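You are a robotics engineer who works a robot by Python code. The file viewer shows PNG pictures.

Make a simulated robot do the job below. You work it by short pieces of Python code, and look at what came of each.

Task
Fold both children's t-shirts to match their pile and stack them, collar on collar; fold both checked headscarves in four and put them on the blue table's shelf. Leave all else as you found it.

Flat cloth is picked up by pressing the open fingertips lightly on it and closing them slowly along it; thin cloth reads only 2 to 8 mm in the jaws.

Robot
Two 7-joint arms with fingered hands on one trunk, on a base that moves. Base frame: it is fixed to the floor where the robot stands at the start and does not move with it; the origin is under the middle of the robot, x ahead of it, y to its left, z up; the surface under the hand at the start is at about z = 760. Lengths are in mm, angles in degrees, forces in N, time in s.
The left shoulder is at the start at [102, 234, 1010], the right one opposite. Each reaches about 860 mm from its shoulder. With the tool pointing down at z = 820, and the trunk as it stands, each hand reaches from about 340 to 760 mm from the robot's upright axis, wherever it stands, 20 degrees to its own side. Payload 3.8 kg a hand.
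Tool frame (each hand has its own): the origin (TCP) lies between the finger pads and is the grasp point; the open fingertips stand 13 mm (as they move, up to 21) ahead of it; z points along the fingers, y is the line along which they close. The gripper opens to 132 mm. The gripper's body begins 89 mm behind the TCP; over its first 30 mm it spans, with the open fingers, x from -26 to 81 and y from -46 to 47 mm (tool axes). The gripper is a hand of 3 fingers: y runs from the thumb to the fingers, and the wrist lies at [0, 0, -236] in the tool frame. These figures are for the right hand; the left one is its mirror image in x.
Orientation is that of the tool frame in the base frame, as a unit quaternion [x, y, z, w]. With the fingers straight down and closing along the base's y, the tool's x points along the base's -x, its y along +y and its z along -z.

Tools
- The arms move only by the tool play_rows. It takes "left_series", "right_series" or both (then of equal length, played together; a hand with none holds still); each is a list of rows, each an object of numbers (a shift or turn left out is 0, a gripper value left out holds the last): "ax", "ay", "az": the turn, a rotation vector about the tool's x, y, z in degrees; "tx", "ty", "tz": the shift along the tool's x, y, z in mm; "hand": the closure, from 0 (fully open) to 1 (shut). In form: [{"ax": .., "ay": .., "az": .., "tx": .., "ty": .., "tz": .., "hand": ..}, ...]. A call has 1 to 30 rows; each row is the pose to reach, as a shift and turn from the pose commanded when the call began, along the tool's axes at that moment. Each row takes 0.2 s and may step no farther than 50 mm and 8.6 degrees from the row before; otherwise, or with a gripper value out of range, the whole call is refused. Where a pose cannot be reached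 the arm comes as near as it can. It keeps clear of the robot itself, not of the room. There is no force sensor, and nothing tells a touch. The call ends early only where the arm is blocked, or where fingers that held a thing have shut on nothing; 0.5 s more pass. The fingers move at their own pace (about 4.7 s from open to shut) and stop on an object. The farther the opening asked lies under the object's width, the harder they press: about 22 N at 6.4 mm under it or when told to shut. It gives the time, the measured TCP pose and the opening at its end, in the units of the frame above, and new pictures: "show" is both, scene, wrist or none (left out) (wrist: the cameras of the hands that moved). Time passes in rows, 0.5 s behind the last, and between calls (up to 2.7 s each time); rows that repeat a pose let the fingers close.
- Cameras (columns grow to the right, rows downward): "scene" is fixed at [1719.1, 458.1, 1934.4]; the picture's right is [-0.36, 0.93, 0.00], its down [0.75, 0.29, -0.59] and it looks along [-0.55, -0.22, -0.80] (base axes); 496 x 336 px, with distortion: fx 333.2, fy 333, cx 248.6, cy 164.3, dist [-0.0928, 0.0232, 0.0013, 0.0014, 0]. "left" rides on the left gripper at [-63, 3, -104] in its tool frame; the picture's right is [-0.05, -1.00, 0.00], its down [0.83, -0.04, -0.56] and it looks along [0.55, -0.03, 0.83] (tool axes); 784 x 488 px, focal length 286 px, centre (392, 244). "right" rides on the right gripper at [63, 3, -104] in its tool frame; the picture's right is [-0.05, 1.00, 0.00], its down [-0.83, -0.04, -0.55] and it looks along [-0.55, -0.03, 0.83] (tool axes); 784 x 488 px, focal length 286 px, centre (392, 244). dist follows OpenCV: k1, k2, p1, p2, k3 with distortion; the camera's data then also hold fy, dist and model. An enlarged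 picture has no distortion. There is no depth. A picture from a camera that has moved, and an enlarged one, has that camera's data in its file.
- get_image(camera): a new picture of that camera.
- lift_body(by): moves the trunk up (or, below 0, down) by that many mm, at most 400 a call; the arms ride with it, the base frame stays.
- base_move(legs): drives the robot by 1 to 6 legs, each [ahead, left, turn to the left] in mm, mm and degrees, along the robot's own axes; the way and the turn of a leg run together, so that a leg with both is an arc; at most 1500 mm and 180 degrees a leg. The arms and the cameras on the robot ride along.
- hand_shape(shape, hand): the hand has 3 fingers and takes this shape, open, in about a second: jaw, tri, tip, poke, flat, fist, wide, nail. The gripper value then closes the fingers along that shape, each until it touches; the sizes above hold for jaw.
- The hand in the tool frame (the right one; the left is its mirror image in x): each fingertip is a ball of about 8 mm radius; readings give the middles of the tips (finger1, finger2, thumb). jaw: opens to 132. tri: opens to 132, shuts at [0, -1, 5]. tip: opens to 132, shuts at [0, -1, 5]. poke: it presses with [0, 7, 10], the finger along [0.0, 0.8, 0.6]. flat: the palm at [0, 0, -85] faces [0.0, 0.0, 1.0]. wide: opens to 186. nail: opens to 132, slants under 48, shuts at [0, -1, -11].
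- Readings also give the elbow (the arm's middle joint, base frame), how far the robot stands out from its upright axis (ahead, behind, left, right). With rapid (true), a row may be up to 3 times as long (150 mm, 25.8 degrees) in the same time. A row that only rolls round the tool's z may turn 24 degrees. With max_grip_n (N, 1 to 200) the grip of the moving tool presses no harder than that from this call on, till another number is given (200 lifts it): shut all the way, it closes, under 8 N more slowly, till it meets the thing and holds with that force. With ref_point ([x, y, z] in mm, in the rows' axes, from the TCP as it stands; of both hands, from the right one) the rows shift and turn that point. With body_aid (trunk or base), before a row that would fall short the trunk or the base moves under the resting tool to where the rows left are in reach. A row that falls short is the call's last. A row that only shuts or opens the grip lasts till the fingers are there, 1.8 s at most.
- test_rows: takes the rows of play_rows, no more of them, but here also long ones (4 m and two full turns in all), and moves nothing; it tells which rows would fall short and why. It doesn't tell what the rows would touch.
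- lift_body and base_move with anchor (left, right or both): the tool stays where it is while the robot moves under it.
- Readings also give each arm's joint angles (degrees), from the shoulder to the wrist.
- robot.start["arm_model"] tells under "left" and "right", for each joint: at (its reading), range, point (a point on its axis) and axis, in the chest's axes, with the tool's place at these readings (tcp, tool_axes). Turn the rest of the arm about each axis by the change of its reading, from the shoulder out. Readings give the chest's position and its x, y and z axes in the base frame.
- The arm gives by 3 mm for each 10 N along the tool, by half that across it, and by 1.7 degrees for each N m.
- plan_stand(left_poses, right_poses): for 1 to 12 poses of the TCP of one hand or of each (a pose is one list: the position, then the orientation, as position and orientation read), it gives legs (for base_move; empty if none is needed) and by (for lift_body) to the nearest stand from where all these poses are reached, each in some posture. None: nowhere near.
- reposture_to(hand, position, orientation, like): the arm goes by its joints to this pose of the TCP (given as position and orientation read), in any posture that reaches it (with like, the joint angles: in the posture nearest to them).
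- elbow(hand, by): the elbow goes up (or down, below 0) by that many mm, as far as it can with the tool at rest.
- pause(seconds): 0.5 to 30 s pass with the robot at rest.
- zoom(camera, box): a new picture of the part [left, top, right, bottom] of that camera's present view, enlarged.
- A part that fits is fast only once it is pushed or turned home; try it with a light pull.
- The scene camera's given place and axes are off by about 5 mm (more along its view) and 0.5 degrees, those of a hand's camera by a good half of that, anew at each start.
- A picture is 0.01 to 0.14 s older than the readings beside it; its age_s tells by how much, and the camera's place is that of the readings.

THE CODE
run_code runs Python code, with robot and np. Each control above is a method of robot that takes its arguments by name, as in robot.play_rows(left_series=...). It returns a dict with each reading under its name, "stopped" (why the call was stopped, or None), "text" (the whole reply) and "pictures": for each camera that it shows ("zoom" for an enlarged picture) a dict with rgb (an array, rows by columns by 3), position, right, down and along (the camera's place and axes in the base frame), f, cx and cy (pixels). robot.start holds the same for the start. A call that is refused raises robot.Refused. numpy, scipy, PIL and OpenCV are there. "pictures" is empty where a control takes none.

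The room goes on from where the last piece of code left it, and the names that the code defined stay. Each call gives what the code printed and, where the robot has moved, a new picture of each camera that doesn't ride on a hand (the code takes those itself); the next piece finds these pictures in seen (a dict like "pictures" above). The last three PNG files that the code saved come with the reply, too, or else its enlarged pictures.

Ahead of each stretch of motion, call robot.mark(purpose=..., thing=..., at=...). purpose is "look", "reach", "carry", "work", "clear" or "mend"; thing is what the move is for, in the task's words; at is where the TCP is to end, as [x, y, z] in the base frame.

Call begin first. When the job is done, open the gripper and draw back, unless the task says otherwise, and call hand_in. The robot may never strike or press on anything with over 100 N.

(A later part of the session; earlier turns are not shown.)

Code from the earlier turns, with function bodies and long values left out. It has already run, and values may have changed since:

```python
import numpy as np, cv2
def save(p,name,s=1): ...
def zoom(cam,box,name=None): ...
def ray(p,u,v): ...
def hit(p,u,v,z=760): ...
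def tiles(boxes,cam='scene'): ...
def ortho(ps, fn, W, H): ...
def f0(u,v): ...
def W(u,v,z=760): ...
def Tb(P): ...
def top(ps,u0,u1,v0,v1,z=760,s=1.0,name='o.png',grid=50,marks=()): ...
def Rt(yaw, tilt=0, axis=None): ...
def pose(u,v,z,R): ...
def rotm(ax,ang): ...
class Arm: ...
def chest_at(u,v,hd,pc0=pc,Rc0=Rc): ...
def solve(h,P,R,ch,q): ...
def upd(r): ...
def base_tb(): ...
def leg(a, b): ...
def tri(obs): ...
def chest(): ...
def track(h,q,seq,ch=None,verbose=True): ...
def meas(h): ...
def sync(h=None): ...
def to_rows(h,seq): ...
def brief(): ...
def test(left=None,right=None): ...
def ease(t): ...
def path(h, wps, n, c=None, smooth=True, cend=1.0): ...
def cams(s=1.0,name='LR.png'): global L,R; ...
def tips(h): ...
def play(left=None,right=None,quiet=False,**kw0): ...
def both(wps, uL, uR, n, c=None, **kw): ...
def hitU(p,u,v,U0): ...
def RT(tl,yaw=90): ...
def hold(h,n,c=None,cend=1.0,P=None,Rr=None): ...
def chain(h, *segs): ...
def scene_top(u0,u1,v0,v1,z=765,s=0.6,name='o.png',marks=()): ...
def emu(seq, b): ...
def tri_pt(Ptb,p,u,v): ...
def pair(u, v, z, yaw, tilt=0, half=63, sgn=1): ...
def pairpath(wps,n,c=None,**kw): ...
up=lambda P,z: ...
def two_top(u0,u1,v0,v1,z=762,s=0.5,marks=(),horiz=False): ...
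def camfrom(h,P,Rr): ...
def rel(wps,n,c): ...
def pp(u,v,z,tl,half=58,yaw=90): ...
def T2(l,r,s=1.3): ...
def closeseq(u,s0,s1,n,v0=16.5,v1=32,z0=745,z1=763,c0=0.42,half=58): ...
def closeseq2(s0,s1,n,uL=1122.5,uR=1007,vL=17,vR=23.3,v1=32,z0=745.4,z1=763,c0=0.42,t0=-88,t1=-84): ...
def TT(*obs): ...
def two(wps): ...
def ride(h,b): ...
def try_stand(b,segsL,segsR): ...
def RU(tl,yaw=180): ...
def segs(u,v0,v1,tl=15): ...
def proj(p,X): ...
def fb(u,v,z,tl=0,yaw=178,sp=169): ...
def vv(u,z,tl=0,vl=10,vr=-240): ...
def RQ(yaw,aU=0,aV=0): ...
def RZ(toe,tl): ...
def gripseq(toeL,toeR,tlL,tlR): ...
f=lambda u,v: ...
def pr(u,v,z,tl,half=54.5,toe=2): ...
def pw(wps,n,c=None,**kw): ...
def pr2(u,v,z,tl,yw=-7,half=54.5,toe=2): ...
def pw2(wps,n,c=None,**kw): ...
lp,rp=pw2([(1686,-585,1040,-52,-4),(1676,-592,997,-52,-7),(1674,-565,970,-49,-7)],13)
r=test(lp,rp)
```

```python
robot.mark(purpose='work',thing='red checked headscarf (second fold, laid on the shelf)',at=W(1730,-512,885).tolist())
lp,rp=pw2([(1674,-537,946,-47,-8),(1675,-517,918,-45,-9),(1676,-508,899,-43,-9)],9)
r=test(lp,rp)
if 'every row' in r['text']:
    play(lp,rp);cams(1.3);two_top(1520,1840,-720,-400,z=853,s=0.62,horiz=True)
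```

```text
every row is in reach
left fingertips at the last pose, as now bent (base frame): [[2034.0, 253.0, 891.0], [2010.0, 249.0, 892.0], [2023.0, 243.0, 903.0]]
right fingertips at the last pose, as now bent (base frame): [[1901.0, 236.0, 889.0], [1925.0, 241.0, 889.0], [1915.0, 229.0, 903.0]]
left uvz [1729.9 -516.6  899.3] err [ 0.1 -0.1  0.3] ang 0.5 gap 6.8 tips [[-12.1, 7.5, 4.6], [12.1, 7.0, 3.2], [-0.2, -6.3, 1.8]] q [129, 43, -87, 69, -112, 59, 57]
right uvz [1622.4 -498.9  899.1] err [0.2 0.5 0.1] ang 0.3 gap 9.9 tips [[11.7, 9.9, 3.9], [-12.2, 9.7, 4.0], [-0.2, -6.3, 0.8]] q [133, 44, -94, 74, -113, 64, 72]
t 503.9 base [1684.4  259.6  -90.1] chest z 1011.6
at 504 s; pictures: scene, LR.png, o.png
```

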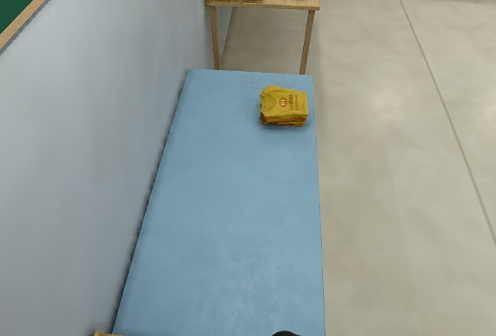

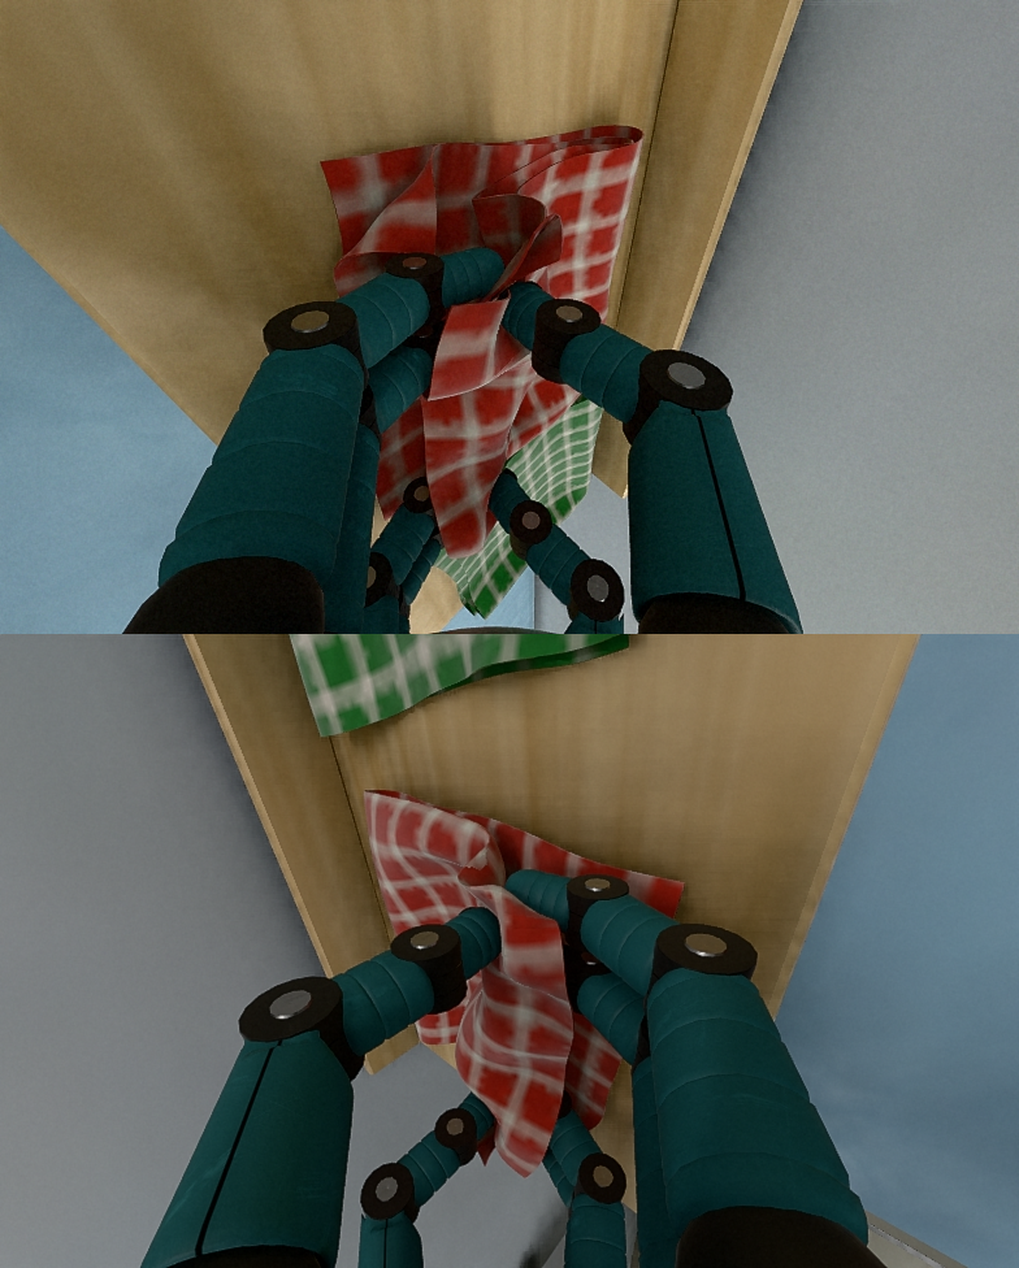

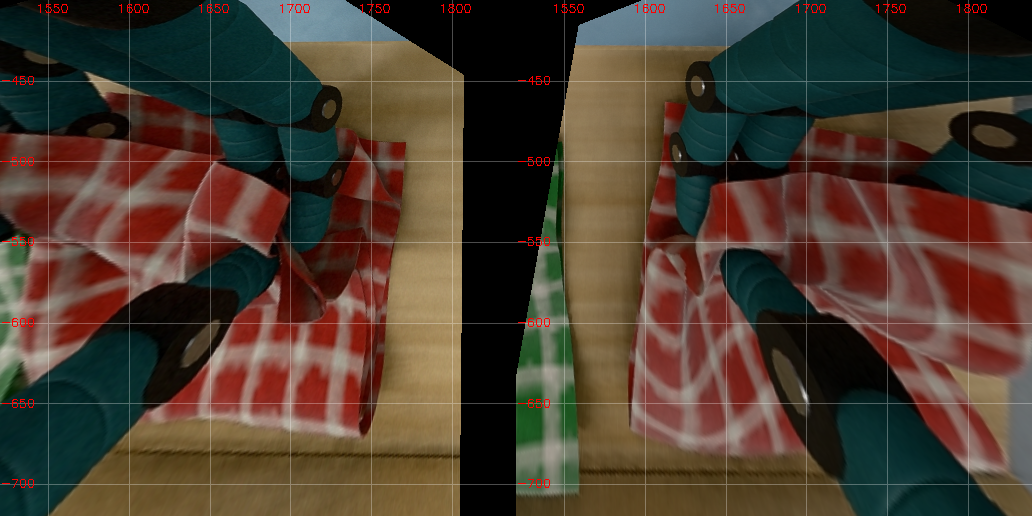

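```python
print('loop open',T2((642,135),(420,1040)),'loop fold',T2((578,400),(366,792)))
lp=path('left',[(W(1724,-518,890),RZ(-7,-42)),(W(1726,-516,880),RZ(-7,-42)),(W(1740,-511,879),RZ(-7,-42))],9)
rp=path('right',[(W(1617,-500,891),RZ(-3,-42)),(W(1618,-498,883),RZ(-3,-42)),(W(1631,-495,882),RZ(-3,-42))],9)
r=test(lp,rp)
if 'every row' in r['text']:
    play(lp,rp);cams(1.3);two_top(1520,1840,-720,-400,z=853,s=0.62,horiz=True)
```

```text
loop open (array([1757.3, -622.1,  881.3]), [1.9, 1.9]) loop fold (array([1584.5, -600.7,  879.7]), [3.5, 3.5])
every row is in reach
left fingertips at the last pose, as now bent (base frame): [[2042.0, 262.0, 871.0], [2019.0, 257.0, 873.0], [2032.0, 251.0, 883.0]]
right fingertips at the last pose, as now bent (base frame): [[1909.0, 243.0, 873.0], [1932.0, 248.0, 873.0], [1923.0, 236.0, 886.0]]
left uvz [1739.1 -510.9  881. ] err [-0.9  0.1  2. ] ang 0.5 gap 6.8 tips [[-12.1, 7.5, 4.6], [12.1, 7.0, 3.2], [-0.2, -6.3, 1.8]] q [127, 44, -88, 71, -112, 58, 58]
right uvz [1631.3 -494.4  882. ] err [ 0.3  0.6 -0. ] ang 0.3 gap 9.9 tips [[11.7, 9.9, 3.9], [-12.2, 9.7, 4.0], [-0.2, -6.3, 0.8]] q [132, 43, -94, 74, -114, 64, 73]
t 506.1 base [1684.4  259.6  -90.1] chest z 1011.6
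at 506 s; pictures: scene, LR.png, o.png
```

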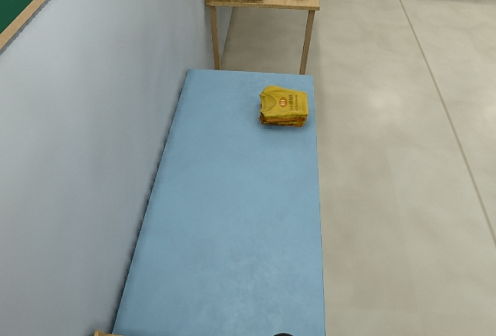

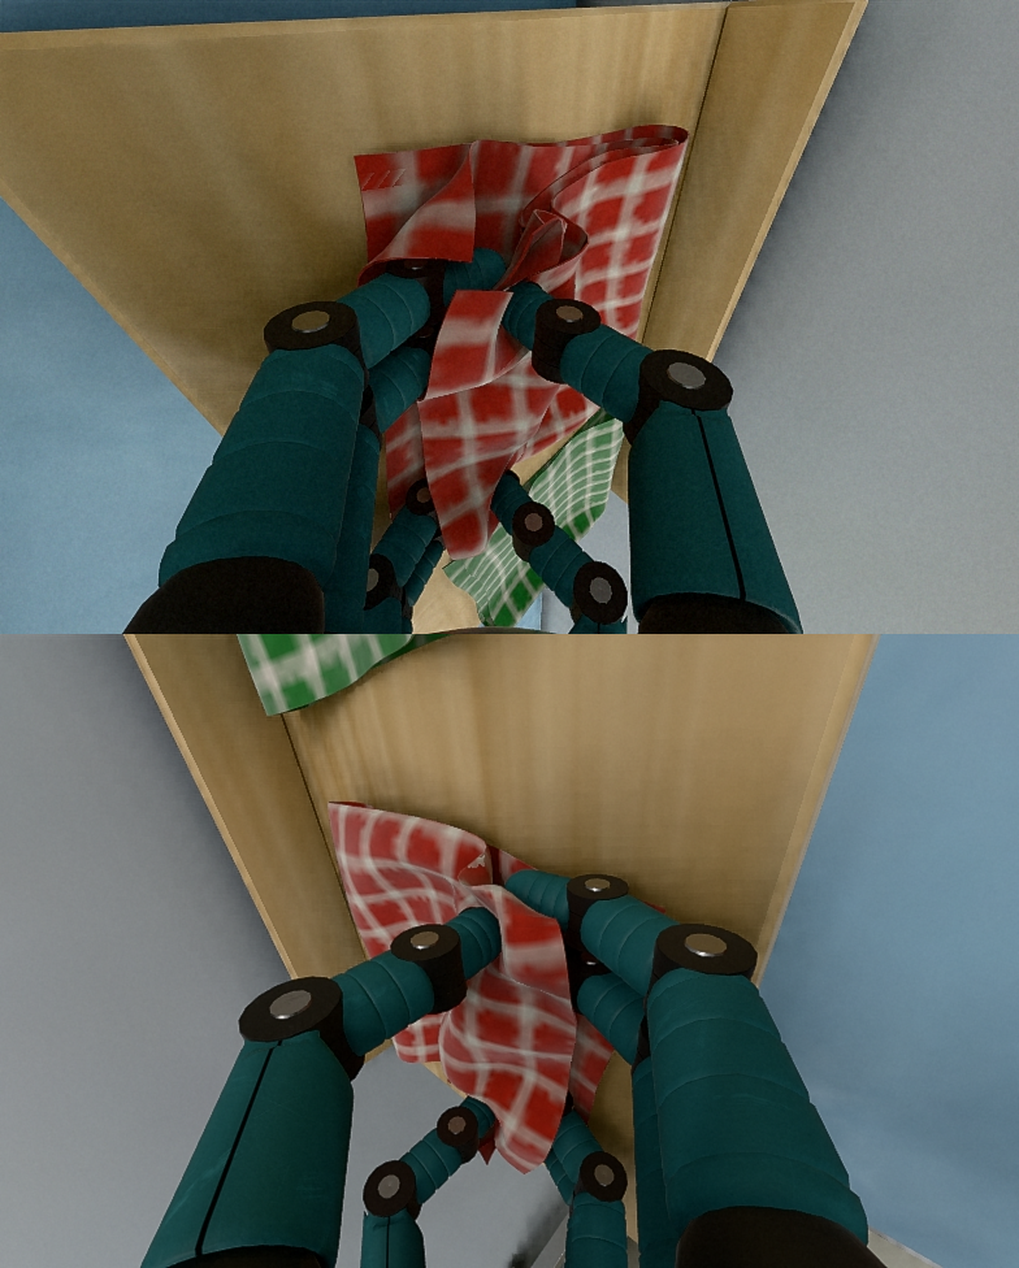

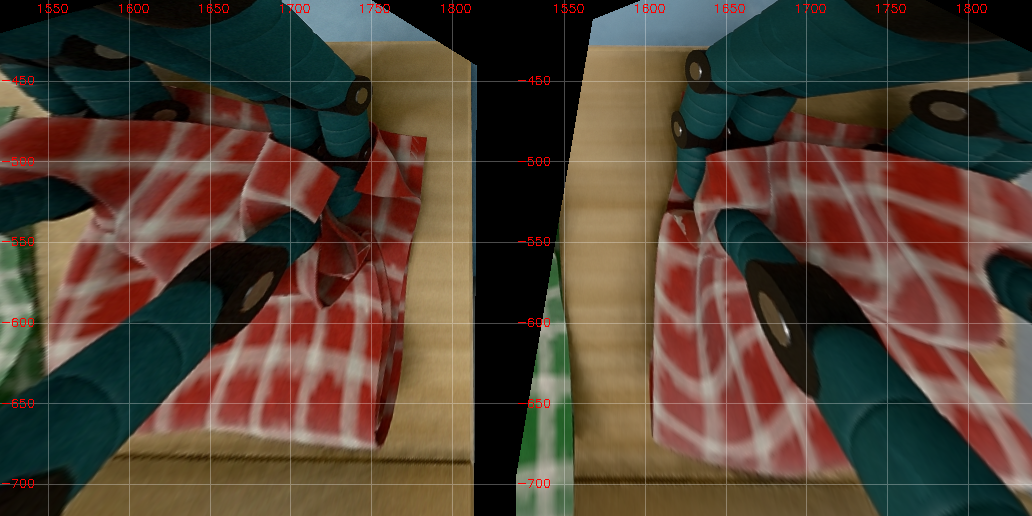

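```python
robot.mark(purpose='clear',thing='red checked headscarf',at=W(1760,-400,965).tolist())
lp=chain('left',([(W(1739,-511,886),RZ(-7,-42))],2,0.97),([(W(1740,-511,895),RZ(-7,-42))],6,0.78,dict(smooth=False)),([(W(1752,-480,897),RZ(-6,-42)),(W(1760,-435,920),RZ(-4,-38)),(W(1760,-400,965),RZ(-2,-30))],14,0.68))
rp=chain('right',([(W(1631,-495,885),RZ(-3,-42))],2,0.97),([(W(1631,-495,895),RZ(-3,-42))],6,0.78,dict(smooth=False)),([(W(1632,-462,899),RZ(-2,-42)),(W(1630,-422,922),RZ(0,-38)),(W(1625,-395,965),RZ(2,-30))],14,0.68))
r=test(lp,rp)
if 'every row' in r['text']:
    play(lp,rp);cams(1.3);two_top(1520,1840,-720,-400,z=862,s=0.62,horiz=True)
```

```text
every row is in reach
left fingertips at the last pose, as now bent (base frame): [[2028.0, 376.0, 958.0], [2005.0, 370.0, 959.0], [2019.0, 363.0, 967.0]]
right fingertips at the last pose, as now bent (base frame): [[1873.0, 337.0, 957.0], [1896.0, 345.0, 957.0], [1889.0, 330.0, 967.0]]
left uvz [1759.8 -399.9  965.2] err [-0.2  0.1  0.2] ang 0.3 gap 40.7 tips [[-11.7, 29.2, 5.8], [11.4, 28.4, 5.3], [0.4, -30.3, 4.5]] q [138, 53, -83, 87, -96, 80, 63]
right uvz [1624.4 -394.2  964.7] err [-0.6  0.8 -0.3] ang 0.3 gap 39.9 tips [[12.7, 29.1, 5.6], [-11.7, 29.0, 5.4], [-0.3, -29.7, 4.5]] q [142, 53, -88, 88, -94, 77, 65]
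t 510.8 base [1684.5  259.7  -90.1] chest z 1012.6
at 511 s; pictures: scene, LR.png, o.png
```

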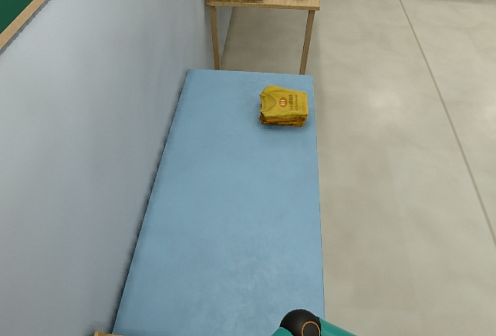

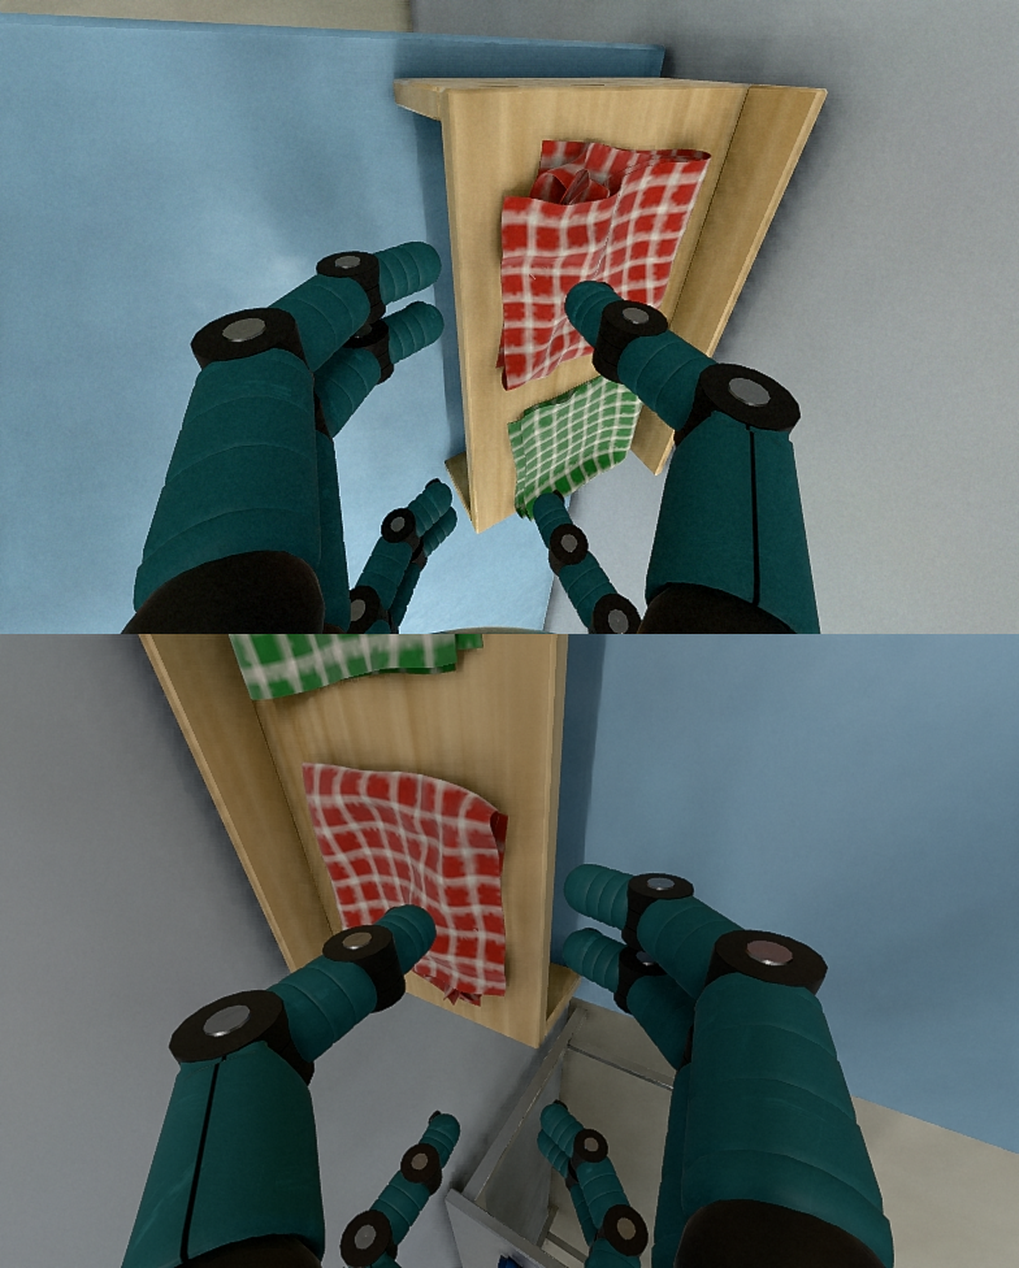

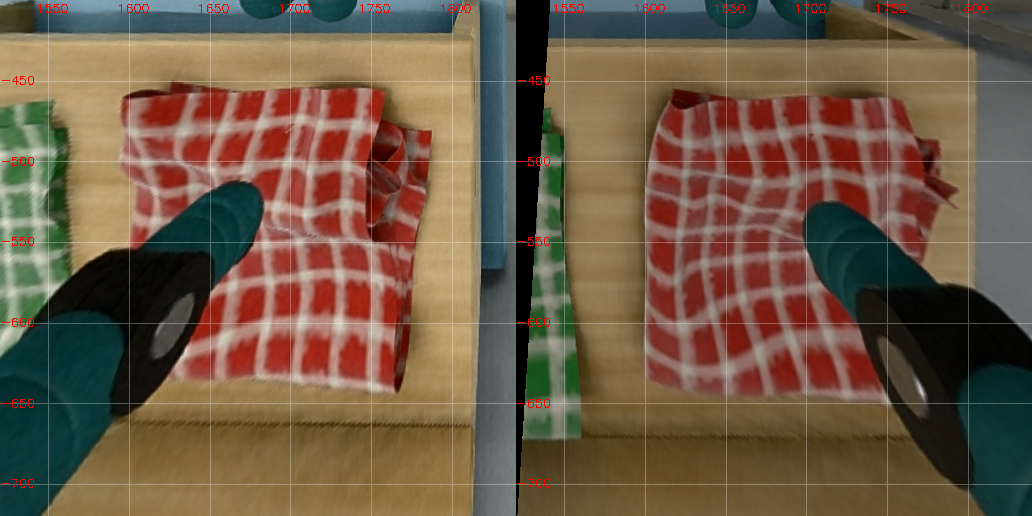

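```python
zl=zoom('left',[370,90,560,210],'zl.png');zr=zoom('right',[220,85,420,300],'zr.png');zc=zoom('left',[395,100,490,170],'zc.png')
```

```text
at 511 s; pictures: zl.png, zr.png, zc.png
```

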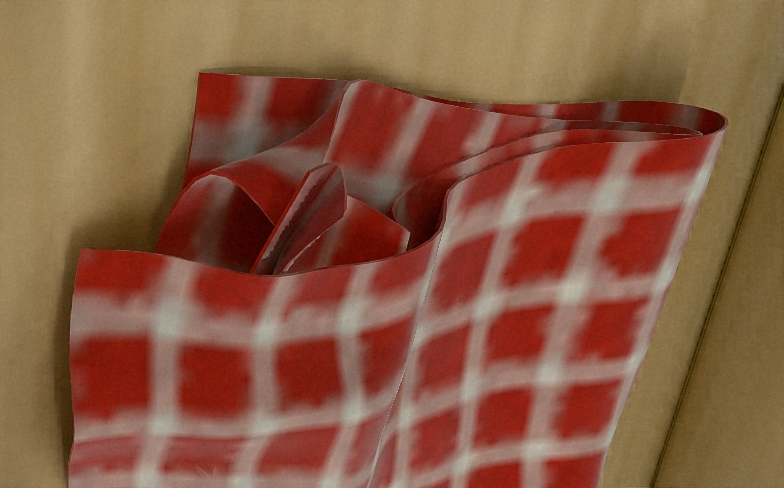

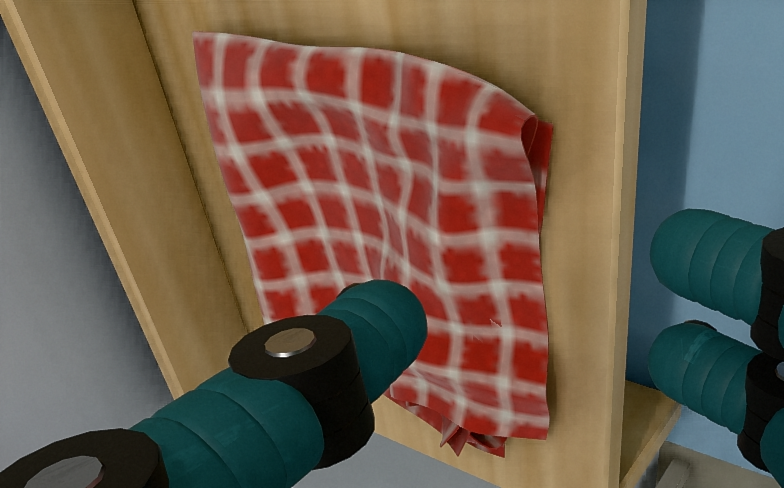

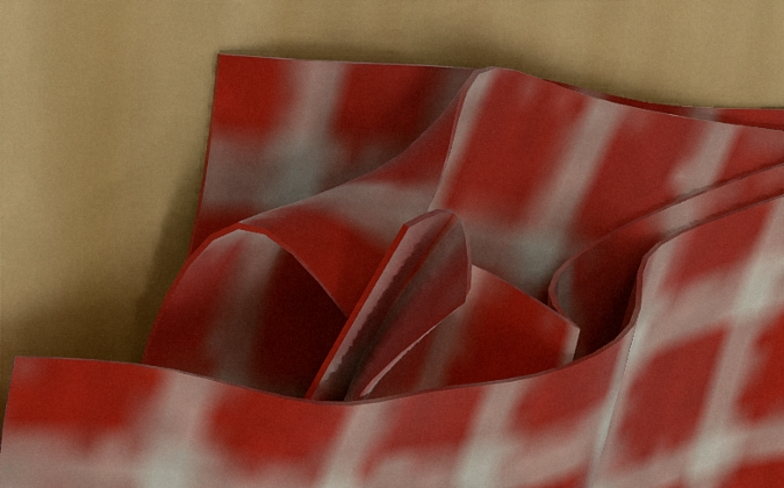

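```python
zd=zoom('right',[320,255,400,295],'zd.png')
print('top corner',TT((zl,78,249),(zr,547,438)))
print('bottom corner',TT((zl,199,72),(zr,503,457)))
print('crumple a',TT((zc,412,220),(zr,457,455)),TT((zc,445,210),(zr,457,455)),TT((zc,445,210),(zr,441,447)),TT((zc,470,290),(zr,441,447)))
print('fold front top',T2((508,390),(497,812)),'fold front bottom',T2((498,368),(507,817)))
print('shelf corner',T2((445,92),(537,1047)))
```

```text
top corner (array([1757.8, -458.8,  861.6]), [2.0, 2.0])
bottom corner (array([1786.1, -487.5,  857.4]), [2.4, 2.4])
crumple a (array([1771.9, -498.9,  879. ]), [1.9, 1.9]) (array([1773. , -501. ,  879.2]), [0.2, 0.2]) (array([1771.6, -507.4,  877.4]), [3.8, 3.8]) (array([1765.1, -503.9,  883.9]), [1.7, 1.7])
fold front top (array([1612.1, -453.5,  875.8]), [0.3, 0.3]) fold front bottom (array([1619.4, -456.2,  857.7]), [1.3, 1.3])
shelf corner (array([1810.8, -430.5,  854.2]), [3.7, 3.7])
at 511 s; pictures: zd.png
```

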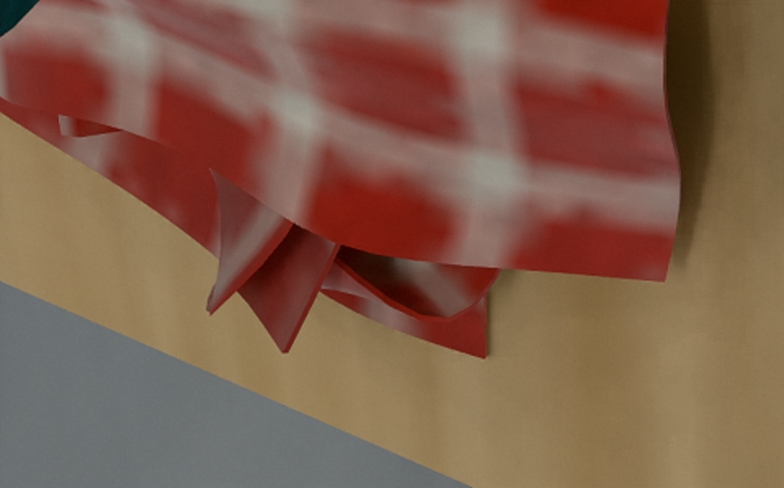

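```python
robot.mark(purpose='clear',thing='red checked headscarf',at=W(1810,-170,1010).tolist())
lp=path('left',[(W(1810,-170,1010),RT(-8))],14,c=0.0);rp=path('right',[(W(1555,-170,1010),RT(-8))],14,c=0.0)
r=test(lp,rp)
if 'every row' in r['text']:
    play(lp,rp);cams(1.3)
    zs=zoom('scene',[235,65,335,133],'zs.png')
    two_top(1340,1840,-720,-400,z=860,s=0.6)
```

```text
every row is in reach
left fingertips at the last pose, as now bent (base frame): [[2003.0, 633.0, 1000.0], [1980.0, 627.0, 1001.0], [2009.0, 574.0, 1010.0]]
right fingertips at the last pose, as now bent (base frame): [[1736.0, 554.0, 1001.0], [1759.0, 561.0, 1001.0], [1764.0, 501.0, 1010.0]]
left uvz [1810.5 -170.4 1010. ] err [ 0.5 -0.4  0. ] ang 0.6 gap 131.5 tips [[-11.8, 74.4, 5.5], [11.3, 74.5, 5.0], [-0.1, -75.6, 3.4]] q [147, 70, -76, 115, -64, 98, 79]
right uvz [1554.7 -169.4 1009.8] err [-0.3  0.6 -0.2] ang 0.3 gap 131.9 tips [[12.7, 73.8, 5.3], [-11.5, 74.4, 5.3], [0.1, -76.3, 4.4]] q [151, 72, -81, 115, -62, 96, 77]
t 514.1 base [1684.4  259.6  -90.1] chest z 1012.6
at 514 s; pictures: scene, LR.png, zs.png, o.png
```

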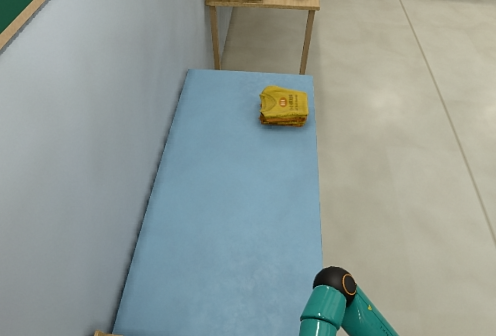

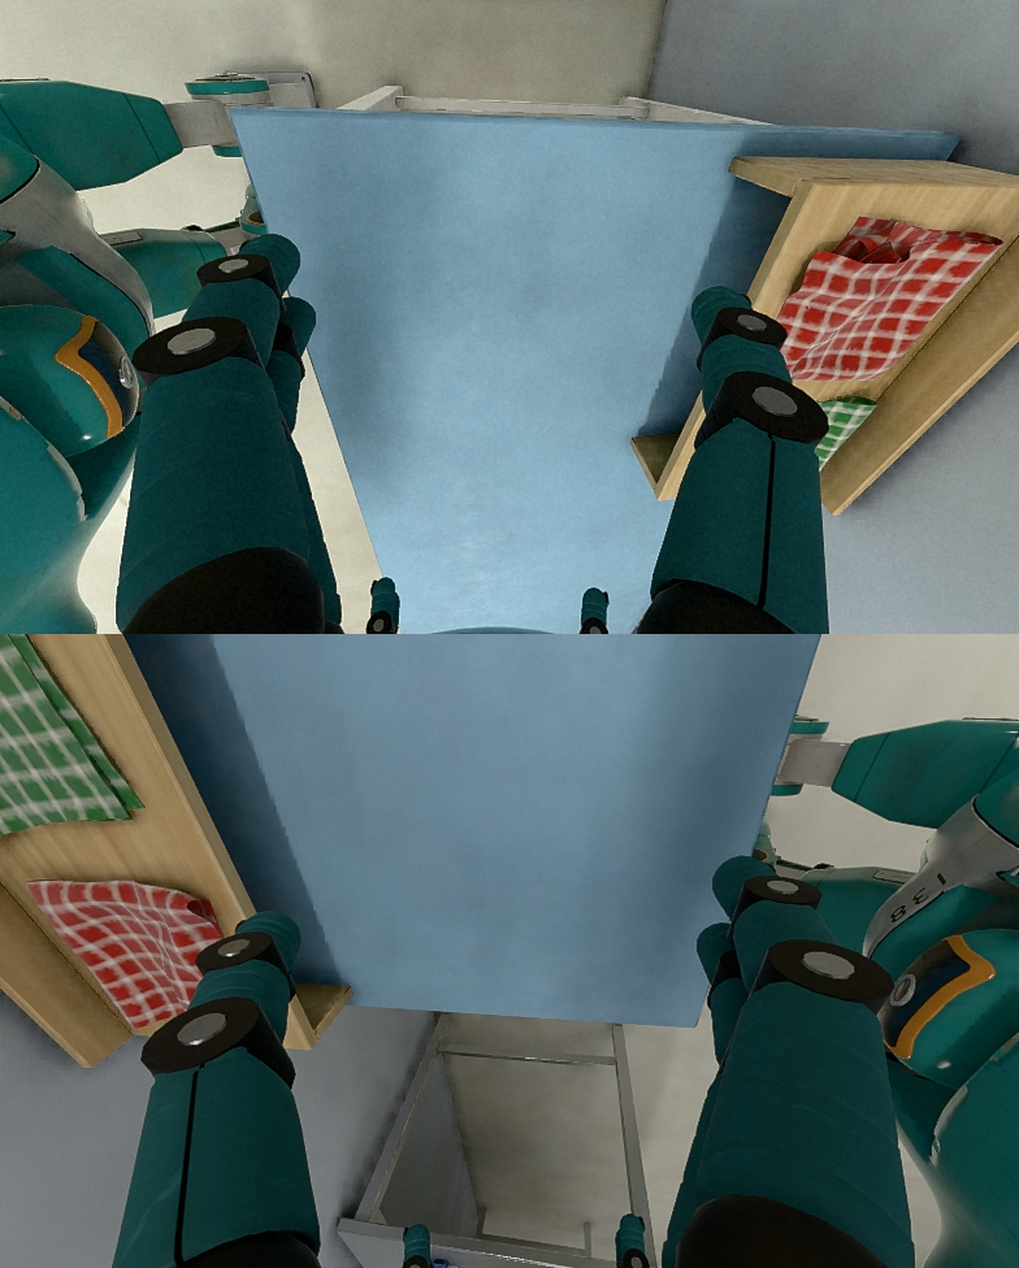

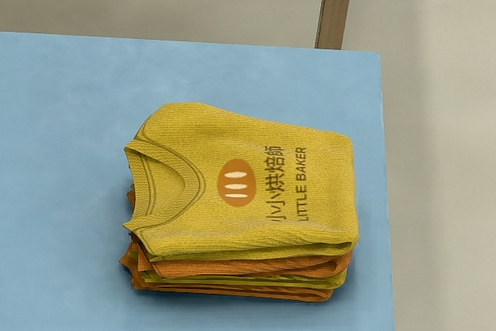

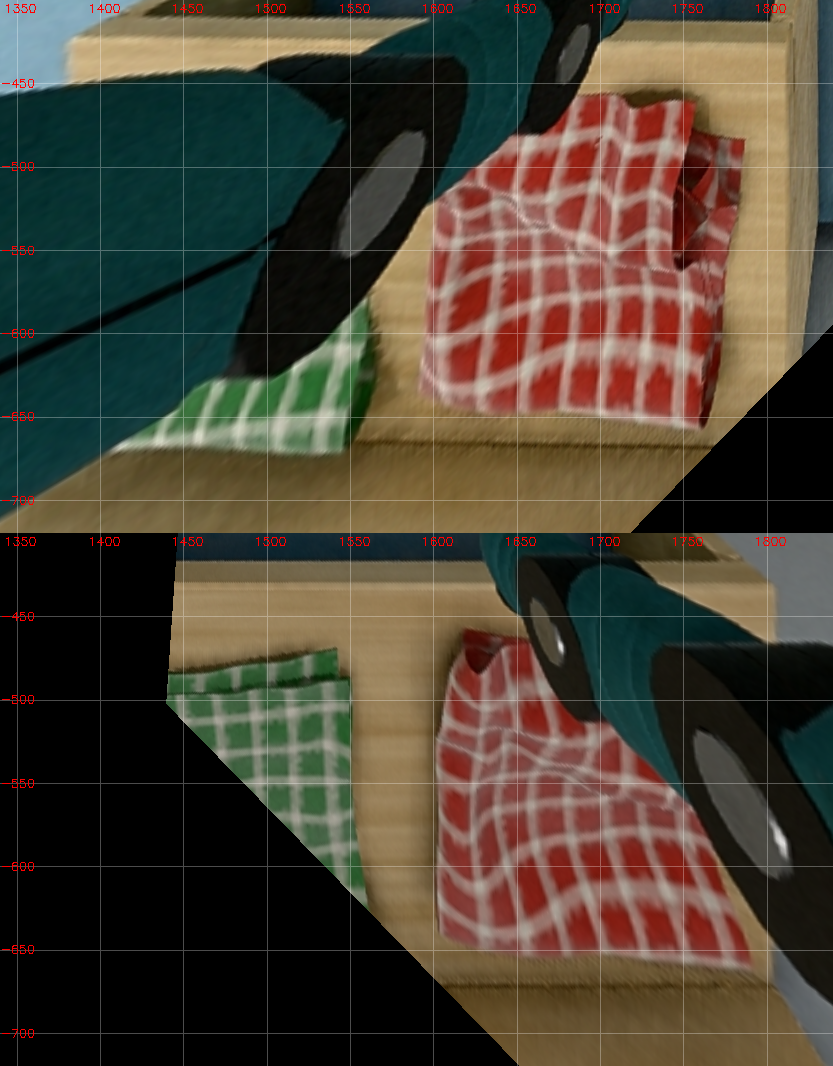

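Request:
hand_in()

```text
Handed in.
```

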